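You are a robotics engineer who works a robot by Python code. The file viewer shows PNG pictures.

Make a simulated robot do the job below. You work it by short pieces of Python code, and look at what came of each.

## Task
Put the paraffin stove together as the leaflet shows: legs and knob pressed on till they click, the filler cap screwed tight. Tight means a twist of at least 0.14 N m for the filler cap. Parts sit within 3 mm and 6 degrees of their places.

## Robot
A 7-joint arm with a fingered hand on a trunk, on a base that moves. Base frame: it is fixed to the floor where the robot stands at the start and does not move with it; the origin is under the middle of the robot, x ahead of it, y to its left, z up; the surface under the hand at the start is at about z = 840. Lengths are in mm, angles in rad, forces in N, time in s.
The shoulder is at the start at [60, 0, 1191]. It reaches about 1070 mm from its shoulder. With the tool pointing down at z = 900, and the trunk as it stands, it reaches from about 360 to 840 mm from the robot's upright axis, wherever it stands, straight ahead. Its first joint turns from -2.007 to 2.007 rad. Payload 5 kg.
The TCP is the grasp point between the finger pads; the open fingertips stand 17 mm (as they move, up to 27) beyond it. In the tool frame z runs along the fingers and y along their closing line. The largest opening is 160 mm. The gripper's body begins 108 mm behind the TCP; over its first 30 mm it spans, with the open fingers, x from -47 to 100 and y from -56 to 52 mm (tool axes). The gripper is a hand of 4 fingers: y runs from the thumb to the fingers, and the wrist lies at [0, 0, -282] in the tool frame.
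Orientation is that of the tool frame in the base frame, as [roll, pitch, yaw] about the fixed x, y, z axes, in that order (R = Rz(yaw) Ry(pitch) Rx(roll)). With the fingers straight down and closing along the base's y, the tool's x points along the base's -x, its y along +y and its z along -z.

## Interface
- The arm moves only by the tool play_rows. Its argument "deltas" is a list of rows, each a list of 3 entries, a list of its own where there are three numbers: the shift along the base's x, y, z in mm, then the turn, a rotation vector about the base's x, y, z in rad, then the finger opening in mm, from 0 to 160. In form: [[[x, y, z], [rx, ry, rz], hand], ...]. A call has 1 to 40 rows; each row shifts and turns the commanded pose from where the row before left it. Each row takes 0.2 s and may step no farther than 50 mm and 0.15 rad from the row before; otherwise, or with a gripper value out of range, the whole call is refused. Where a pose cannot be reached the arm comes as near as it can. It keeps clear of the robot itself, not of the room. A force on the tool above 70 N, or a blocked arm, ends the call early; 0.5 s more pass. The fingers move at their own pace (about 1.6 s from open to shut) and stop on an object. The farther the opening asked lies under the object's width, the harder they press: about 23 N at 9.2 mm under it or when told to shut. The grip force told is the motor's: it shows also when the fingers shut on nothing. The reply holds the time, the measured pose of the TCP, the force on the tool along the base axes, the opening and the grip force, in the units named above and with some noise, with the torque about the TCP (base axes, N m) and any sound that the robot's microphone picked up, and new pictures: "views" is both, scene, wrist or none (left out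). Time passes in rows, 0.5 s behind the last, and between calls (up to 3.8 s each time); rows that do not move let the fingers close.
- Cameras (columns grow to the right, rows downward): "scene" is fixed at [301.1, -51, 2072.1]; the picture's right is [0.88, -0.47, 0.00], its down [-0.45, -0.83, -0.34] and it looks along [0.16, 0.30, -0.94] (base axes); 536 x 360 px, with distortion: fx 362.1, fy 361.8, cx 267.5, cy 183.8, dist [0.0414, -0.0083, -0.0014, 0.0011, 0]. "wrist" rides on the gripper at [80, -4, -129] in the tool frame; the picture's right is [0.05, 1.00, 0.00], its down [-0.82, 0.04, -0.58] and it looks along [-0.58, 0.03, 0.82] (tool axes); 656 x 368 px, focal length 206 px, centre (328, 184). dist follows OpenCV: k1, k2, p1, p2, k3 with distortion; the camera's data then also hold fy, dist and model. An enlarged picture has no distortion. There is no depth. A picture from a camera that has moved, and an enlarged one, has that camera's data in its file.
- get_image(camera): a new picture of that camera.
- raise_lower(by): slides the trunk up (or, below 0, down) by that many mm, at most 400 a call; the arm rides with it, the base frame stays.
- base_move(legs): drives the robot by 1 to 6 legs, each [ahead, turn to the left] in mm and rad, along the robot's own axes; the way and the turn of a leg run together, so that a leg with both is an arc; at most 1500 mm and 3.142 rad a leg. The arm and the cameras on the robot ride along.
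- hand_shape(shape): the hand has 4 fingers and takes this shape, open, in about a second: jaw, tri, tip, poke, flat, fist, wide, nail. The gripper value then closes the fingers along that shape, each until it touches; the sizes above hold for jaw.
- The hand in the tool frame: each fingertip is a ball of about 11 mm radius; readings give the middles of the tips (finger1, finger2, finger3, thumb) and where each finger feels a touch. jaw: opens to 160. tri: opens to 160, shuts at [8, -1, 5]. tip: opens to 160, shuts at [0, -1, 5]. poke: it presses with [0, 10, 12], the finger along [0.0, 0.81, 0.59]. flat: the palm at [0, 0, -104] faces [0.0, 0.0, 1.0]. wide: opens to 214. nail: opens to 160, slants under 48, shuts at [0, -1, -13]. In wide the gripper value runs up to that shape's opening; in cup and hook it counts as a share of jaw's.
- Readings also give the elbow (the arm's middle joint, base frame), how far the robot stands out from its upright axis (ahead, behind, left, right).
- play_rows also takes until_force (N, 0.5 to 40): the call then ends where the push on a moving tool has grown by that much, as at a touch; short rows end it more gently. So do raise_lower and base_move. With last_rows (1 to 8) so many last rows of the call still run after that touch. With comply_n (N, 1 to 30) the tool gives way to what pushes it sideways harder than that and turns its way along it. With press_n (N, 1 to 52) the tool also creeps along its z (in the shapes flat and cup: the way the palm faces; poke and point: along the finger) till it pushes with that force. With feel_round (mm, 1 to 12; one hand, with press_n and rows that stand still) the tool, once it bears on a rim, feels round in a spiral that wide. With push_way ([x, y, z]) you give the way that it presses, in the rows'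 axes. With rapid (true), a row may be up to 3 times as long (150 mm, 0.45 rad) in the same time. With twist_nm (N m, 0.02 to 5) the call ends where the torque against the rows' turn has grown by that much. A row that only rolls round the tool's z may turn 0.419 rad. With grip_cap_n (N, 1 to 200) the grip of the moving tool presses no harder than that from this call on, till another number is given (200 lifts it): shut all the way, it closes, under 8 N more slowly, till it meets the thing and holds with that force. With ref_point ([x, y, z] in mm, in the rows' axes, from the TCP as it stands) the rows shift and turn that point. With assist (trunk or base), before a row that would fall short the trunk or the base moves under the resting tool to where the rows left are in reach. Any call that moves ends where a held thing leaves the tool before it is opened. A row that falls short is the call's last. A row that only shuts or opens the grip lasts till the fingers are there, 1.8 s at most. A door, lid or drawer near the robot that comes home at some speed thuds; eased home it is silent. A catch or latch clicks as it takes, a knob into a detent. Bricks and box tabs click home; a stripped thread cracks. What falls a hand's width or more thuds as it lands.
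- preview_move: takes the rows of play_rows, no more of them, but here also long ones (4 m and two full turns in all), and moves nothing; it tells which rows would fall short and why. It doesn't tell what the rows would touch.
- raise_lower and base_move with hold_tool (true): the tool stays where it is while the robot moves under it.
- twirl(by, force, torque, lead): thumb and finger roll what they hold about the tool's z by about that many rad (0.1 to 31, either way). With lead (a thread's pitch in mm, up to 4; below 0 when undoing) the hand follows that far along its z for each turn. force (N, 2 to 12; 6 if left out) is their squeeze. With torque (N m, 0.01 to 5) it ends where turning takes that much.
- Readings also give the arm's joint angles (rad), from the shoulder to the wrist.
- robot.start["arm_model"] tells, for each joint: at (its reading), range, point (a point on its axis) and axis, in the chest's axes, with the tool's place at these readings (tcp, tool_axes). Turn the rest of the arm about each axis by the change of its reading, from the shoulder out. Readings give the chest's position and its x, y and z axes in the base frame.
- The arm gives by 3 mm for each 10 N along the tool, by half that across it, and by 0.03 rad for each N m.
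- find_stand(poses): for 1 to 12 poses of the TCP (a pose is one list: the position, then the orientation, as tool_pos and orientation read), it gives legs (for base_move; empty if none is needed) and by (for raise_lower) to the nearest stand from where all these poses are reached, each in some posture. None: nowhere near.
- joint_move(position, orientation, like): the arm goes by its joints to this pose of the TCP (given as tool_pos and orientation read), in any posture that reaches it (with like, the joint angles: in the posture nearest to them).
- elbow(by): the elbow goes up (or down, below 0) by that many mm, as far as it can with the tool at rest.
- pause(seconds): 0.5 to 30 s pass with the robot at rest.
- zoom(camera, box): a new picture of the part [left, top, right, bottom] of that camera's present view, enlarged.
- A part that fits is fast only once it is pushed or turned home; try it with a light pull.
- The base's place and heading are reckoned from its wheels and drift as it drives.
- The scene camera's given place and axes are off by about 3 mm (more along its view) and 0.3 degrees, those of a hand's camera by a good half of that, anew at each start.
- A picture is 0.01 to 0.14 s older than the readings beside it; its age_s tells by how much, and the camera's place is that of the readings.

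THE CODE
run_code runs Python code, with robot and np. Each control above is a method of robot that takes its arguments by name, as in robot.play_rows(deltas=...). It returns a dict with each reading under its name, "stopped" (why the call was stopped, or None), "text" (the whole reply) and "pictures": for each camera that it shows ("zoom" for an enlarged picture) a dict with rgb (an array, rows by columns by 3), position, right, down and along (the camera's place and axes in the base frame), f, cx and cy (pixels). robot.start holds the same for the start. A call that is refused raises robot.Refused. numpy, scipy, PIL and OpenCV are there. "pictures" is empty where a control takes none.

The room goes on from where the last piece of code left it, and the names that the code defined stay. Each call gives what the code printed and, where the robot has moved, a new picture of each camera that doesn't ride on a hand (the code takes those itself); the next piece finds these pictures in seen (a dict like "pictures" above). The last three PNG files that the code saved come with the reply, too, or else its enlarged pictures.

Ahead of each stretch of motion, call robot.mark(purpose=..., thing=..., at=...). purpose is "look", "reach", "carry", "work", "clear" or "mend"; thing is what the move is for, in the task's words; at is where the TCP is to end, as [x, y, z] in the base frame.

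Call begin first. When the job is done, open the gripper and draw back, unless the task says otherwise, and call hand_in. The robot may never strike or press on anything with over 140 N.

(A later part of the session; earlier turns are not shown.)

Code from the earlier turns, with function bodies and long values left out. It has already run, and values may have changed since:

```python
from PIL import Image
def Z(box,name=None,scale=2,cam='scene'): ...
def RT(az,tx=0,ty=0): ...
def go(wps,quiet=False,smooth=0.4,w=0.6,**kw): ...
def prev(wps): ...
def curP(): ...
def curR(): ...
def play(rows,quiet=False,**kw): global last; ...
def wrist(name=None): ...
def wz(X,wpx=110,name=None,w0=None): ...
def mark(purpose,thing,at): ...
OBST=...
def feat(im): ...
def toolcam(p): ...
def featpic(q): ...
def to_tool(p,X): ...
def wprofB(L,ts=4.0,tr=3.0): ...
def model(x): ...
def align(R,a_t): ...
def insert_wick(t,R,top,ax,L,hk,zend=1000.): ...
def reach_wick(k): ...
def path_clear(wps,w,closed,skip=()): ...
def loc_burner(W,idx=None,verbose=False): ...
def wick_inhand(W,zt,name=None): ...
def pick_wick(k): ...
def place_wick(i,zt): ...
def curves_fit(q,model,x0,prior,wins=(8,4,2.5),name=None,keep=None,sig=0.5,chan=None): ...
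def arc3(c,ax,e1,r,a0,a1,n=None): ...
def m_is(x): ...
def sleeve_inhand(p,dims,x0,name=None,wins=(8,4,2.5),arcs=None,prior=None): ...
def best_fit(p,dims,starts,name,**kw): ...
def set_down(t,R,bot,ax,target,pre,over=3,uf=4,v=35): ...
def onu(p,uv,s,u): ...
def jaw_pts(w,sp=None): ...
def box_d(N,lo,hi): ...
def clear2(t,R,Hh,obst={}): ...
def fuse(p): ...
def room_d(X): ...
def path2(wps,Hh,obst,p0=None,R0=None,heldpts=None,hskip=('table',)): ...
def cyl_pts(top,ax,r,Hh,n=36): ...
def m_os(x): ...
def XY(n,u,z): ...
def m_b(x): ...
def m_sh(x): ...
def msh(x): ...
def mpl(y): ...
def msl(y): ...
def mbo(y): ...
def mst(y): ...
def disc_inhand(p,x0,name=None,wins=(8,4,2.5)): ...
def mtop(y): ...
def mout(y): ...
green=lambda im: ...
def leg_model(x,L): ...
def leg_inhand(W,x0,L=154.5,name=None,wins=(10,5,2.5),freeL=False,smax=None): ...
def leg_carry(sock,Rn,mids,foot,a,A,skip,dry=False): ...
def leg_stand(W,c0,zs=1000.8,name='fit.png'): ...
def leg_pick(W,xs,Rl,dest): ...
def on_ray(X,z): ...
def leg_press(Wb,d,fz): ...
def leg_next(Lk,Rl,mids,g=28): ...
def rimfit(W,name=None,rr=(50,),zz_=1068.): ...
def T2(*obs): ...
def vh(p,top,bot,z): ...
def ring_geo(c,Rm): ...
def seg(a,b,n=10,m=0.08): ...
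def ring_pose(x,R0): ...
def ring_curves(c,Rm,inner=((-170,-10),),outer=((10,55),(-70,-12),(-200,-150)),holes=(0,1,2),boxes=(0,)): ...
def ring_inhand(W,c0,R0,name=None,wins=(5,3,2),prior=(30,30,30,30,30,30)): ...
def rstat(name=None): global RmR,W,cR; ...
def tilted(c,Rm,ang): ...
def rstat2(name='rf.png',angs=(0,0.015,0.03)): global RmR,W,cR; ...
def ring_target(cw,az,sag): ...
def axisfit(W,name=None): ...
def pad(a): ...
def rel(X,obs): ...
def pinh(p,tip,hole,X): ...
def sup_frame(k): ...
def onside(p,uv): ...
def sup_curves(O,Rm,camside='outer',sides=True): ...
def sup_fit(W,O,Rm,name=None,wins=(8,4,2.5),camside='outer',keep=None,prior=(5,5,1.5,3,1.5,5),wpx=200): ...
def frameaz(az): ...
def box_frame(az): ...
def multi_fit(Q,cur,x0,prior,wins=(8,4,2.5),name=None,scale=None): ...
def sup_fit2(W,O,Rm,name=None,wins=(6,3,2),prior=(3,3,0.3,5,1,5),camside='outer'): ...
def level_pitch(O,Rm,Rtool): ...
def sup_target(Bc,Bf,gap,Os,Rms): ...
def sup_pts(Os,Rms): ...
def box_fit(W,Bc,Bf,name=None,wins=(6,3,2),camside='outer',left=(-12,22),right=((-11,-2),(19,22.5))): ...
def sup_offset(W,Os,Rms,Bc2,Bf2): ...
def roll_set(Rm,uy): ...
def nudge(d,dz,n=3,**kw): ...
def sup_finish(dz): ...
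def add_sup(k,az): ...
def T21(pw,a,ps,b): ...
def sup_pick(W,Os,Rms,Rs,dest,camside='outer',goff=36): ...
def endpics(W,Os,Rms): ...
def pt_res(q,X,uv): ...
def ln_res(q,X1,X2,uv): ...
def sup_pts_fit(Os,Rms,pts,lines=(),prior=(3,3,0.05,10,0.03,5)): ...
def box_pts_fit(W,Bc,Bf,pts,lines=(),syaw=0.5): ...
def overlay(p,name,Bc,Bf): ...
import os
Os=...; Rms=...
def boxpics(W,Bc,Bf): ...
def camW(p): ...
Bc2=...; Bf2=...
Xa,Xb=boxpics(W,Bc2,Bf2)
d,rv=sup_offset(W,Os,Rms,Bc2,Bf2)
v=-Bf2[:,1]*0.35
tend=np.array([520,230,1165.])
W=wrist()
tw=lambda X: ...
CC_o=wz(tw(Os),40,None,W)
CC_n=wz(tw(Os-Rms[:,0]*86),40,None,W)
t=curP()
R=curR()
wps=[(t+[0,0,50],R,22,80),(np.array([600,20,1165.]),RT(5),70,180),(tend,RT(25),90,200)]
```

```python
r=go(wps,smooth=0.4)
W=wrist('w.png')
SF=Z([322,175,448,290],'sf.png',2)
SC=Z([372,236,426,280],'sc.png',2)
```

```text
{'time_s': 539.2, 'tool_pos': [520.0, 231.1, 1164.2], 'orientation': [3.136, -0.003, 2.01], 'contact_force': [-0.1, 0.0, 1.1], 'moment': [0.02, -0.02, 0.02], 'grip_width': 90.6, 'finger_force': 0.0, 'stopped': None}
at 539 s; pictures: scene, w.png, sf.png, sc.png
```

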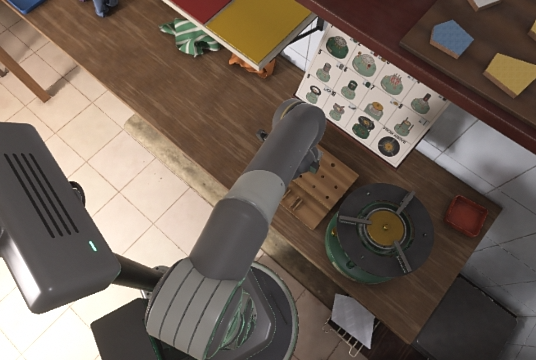

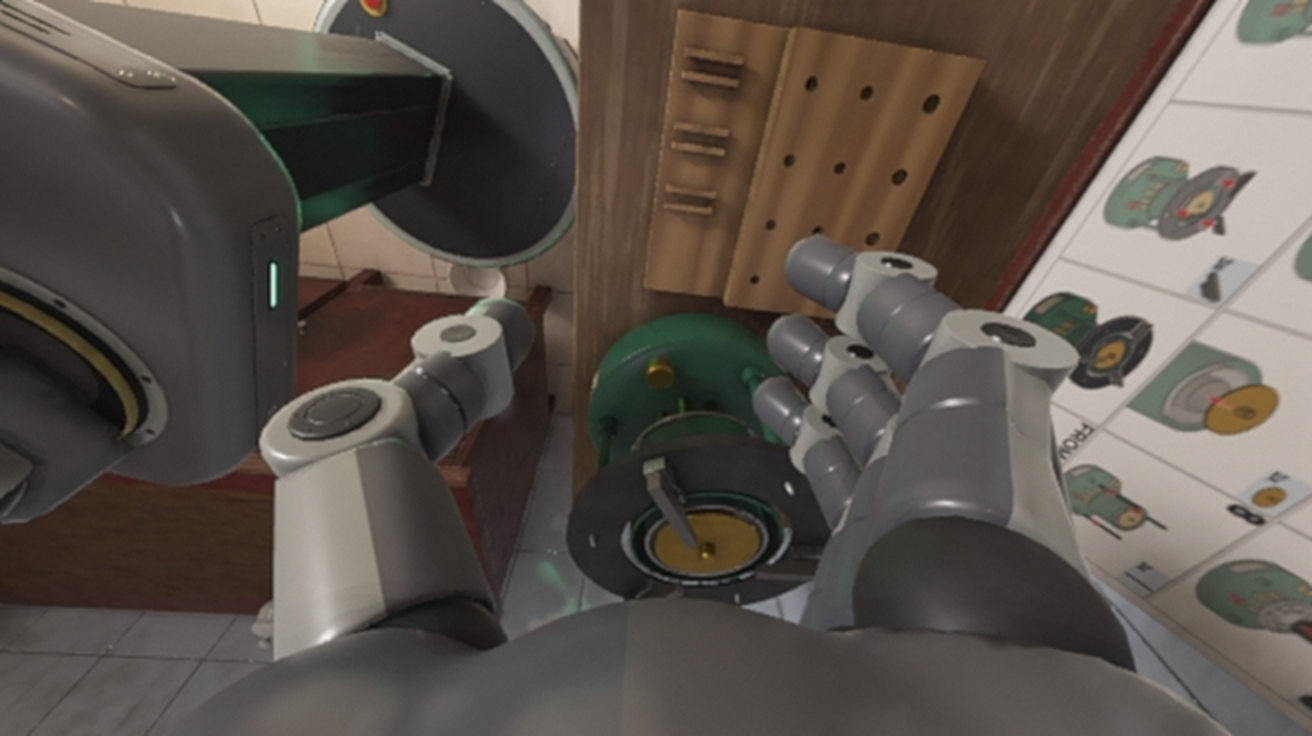

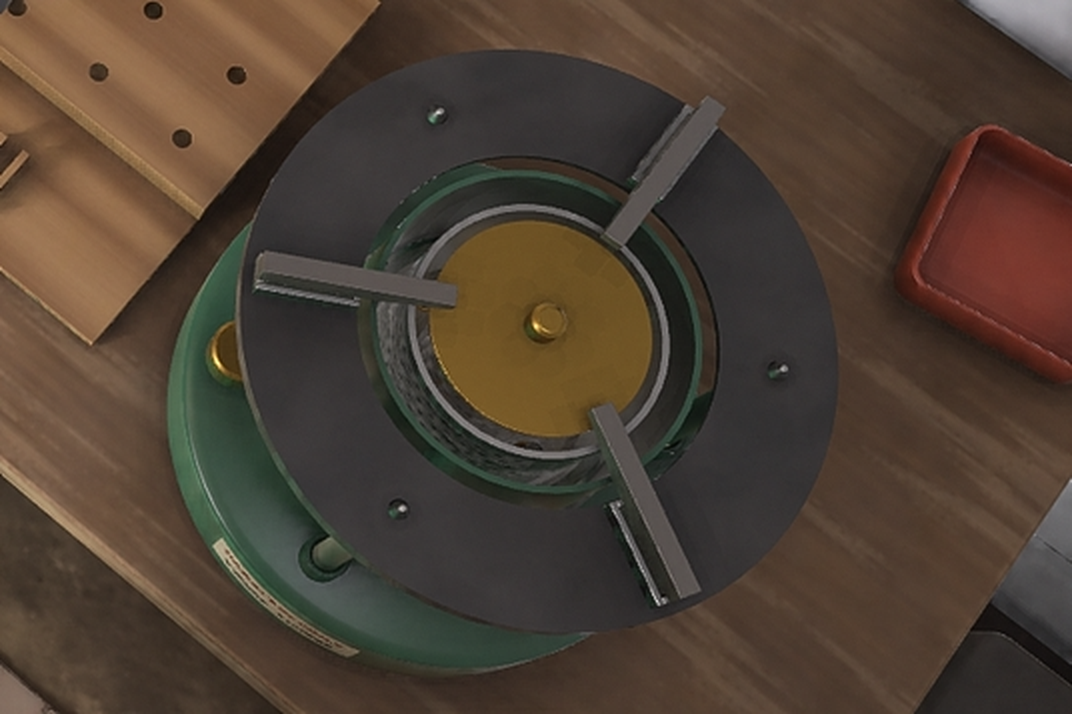

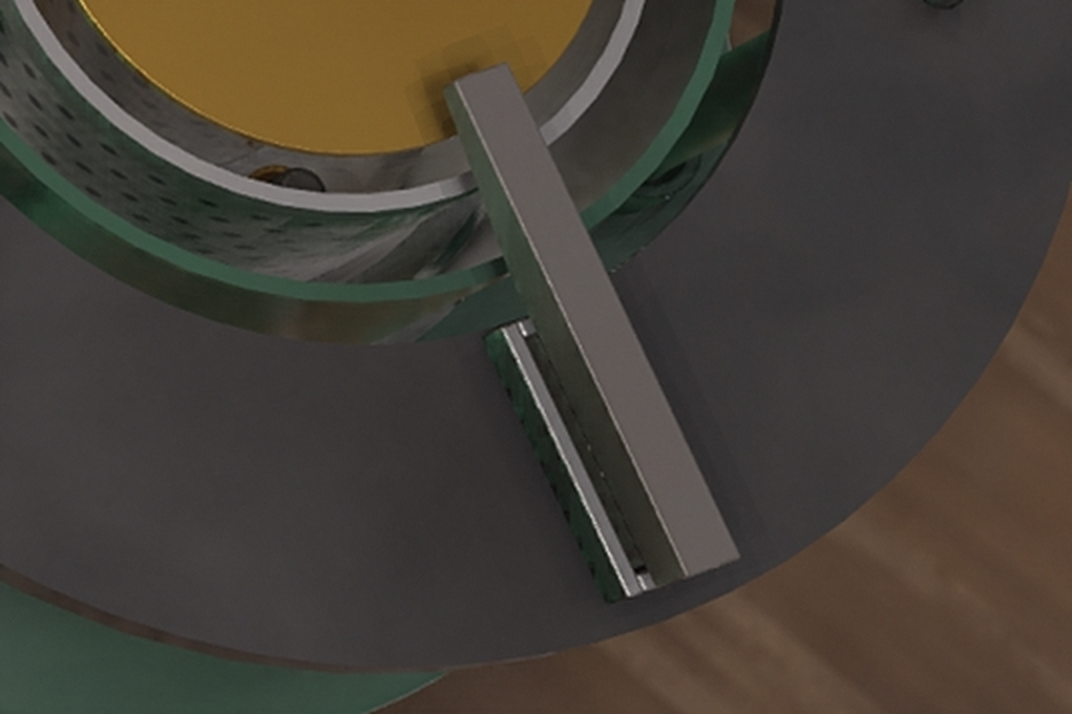

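```python
for k,(pw,a_,b_) in {'outer L':(CC_o,(232,165),(687,576)),'outer R':(CC_o,(411,167),(740,557)),'nose L':(CC_n,(193,175),(454,82)),'nose R':(CC_n,(451,183),(506,63))}.items():
    print(k,T21(pw,a_,SC,b_))
Wf=wz(np.array([650,40,1050.]),130,None,W)
Image.fromarray(Wf['rgb']).resize((1312,736),Image.LANCZOS).point(lambda v:min(255,int(255*(v/220)**0.75))).save('wf.png')
s0=robot.start['pictures']['scene']['rgb']; s1=robot.get_image(camera='scene')['pictures']['scene']['rgb']
Image.fromarray(np.vstack([s0,s1])).resize((1072,1440),Image.LANCZOS).save('cmp.png')
```

```text
outer L (array([ 677.14, -126.49, 1093.62]), [0.17, 0.17])
outer R (array([ 686.52, -128.09, 1093.5 ]), [0.14, 0.14])
nose L (array([ 690.73,  -42.06, 1092.91]), [0.08, 0.08])
nose R (array([ 700.57,  -43.53, 1092.12]), [0.07, 0.07])
at 539 s; pictures: wf.png, cmp.png
```

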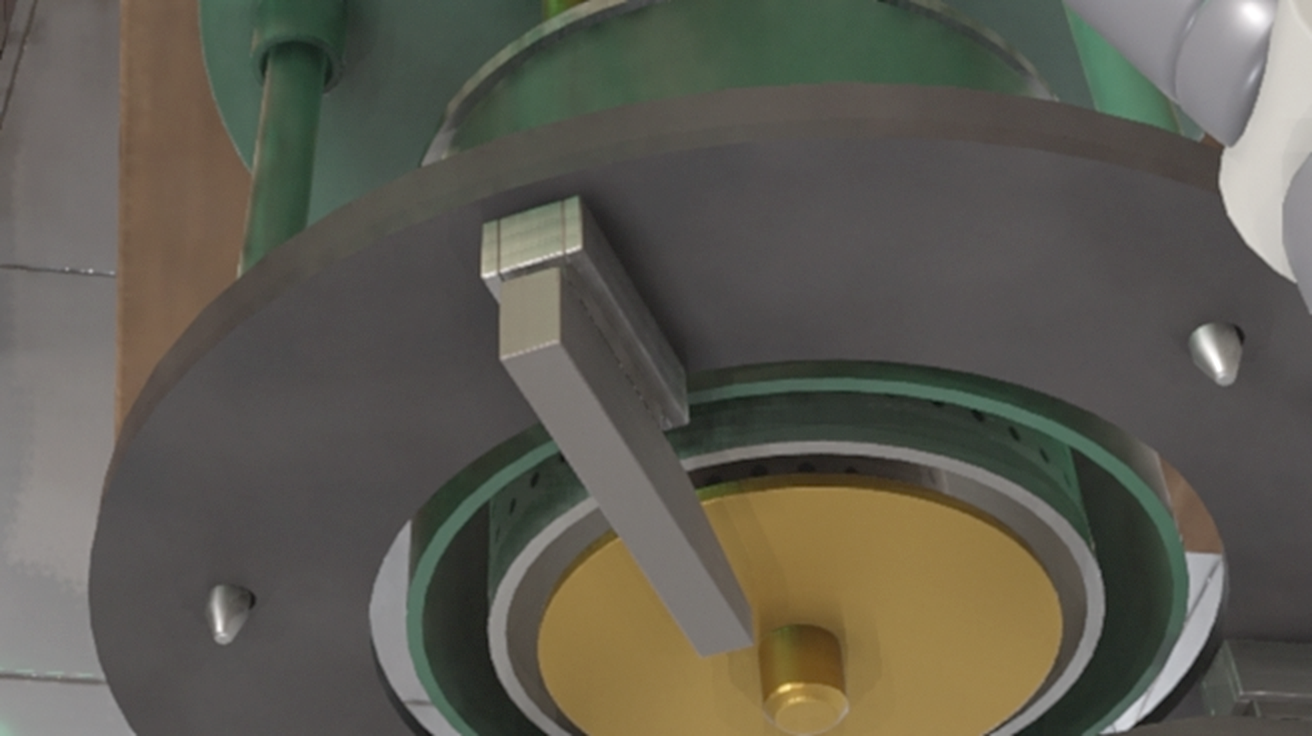

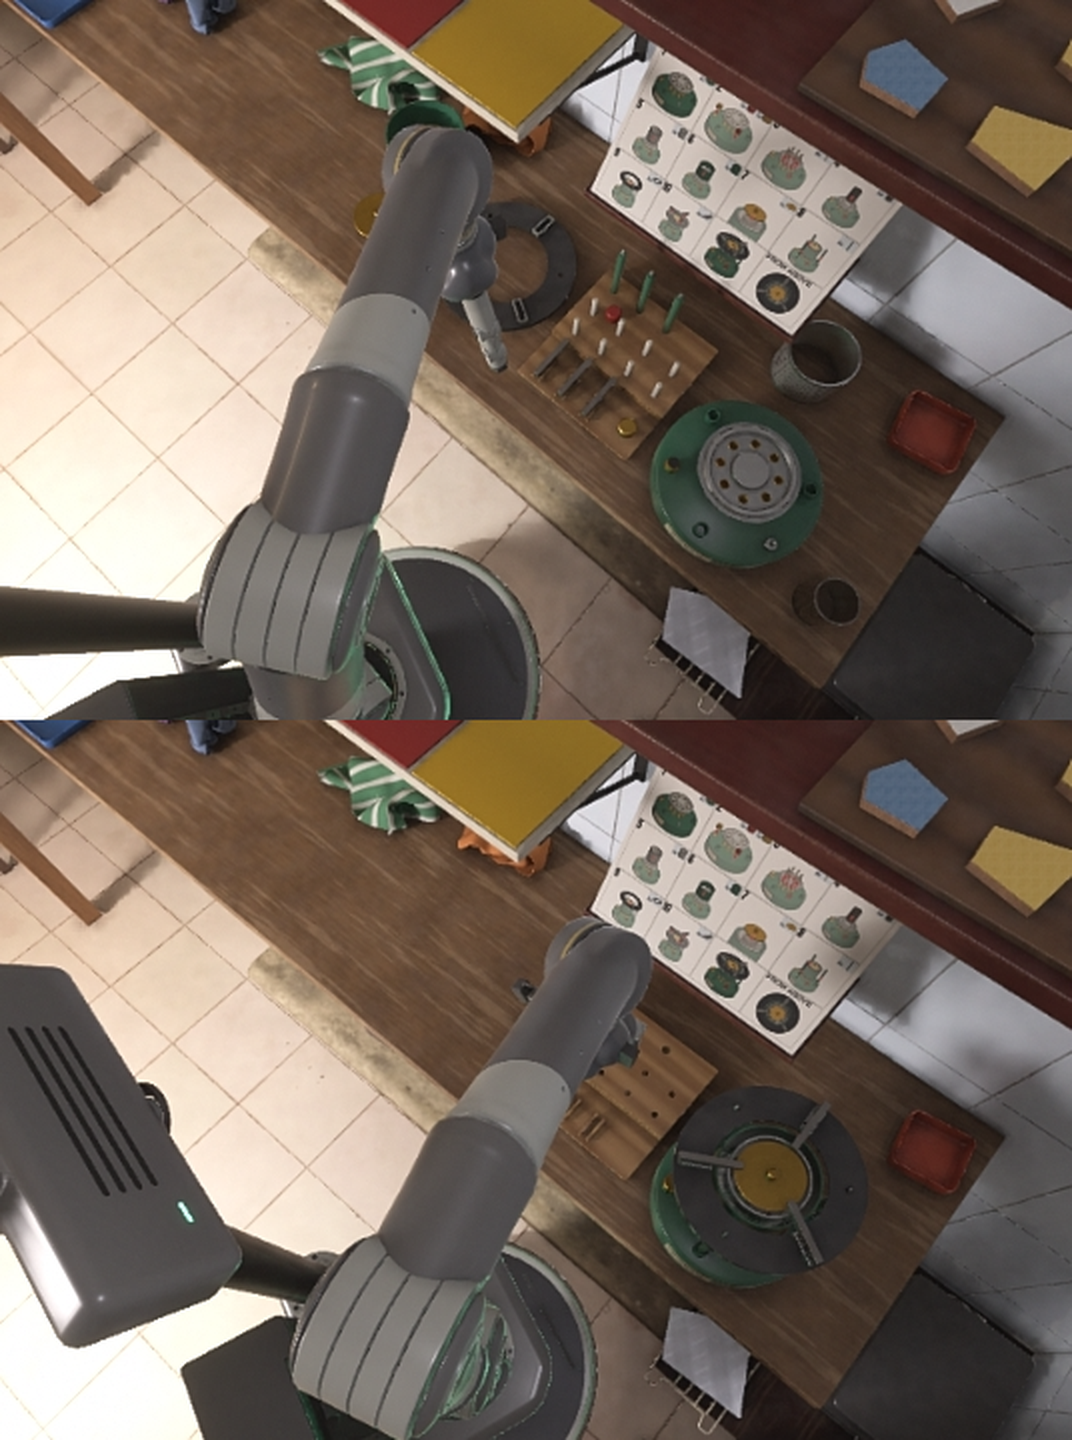

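Request:
hand_in()

```text
Handed in.
```

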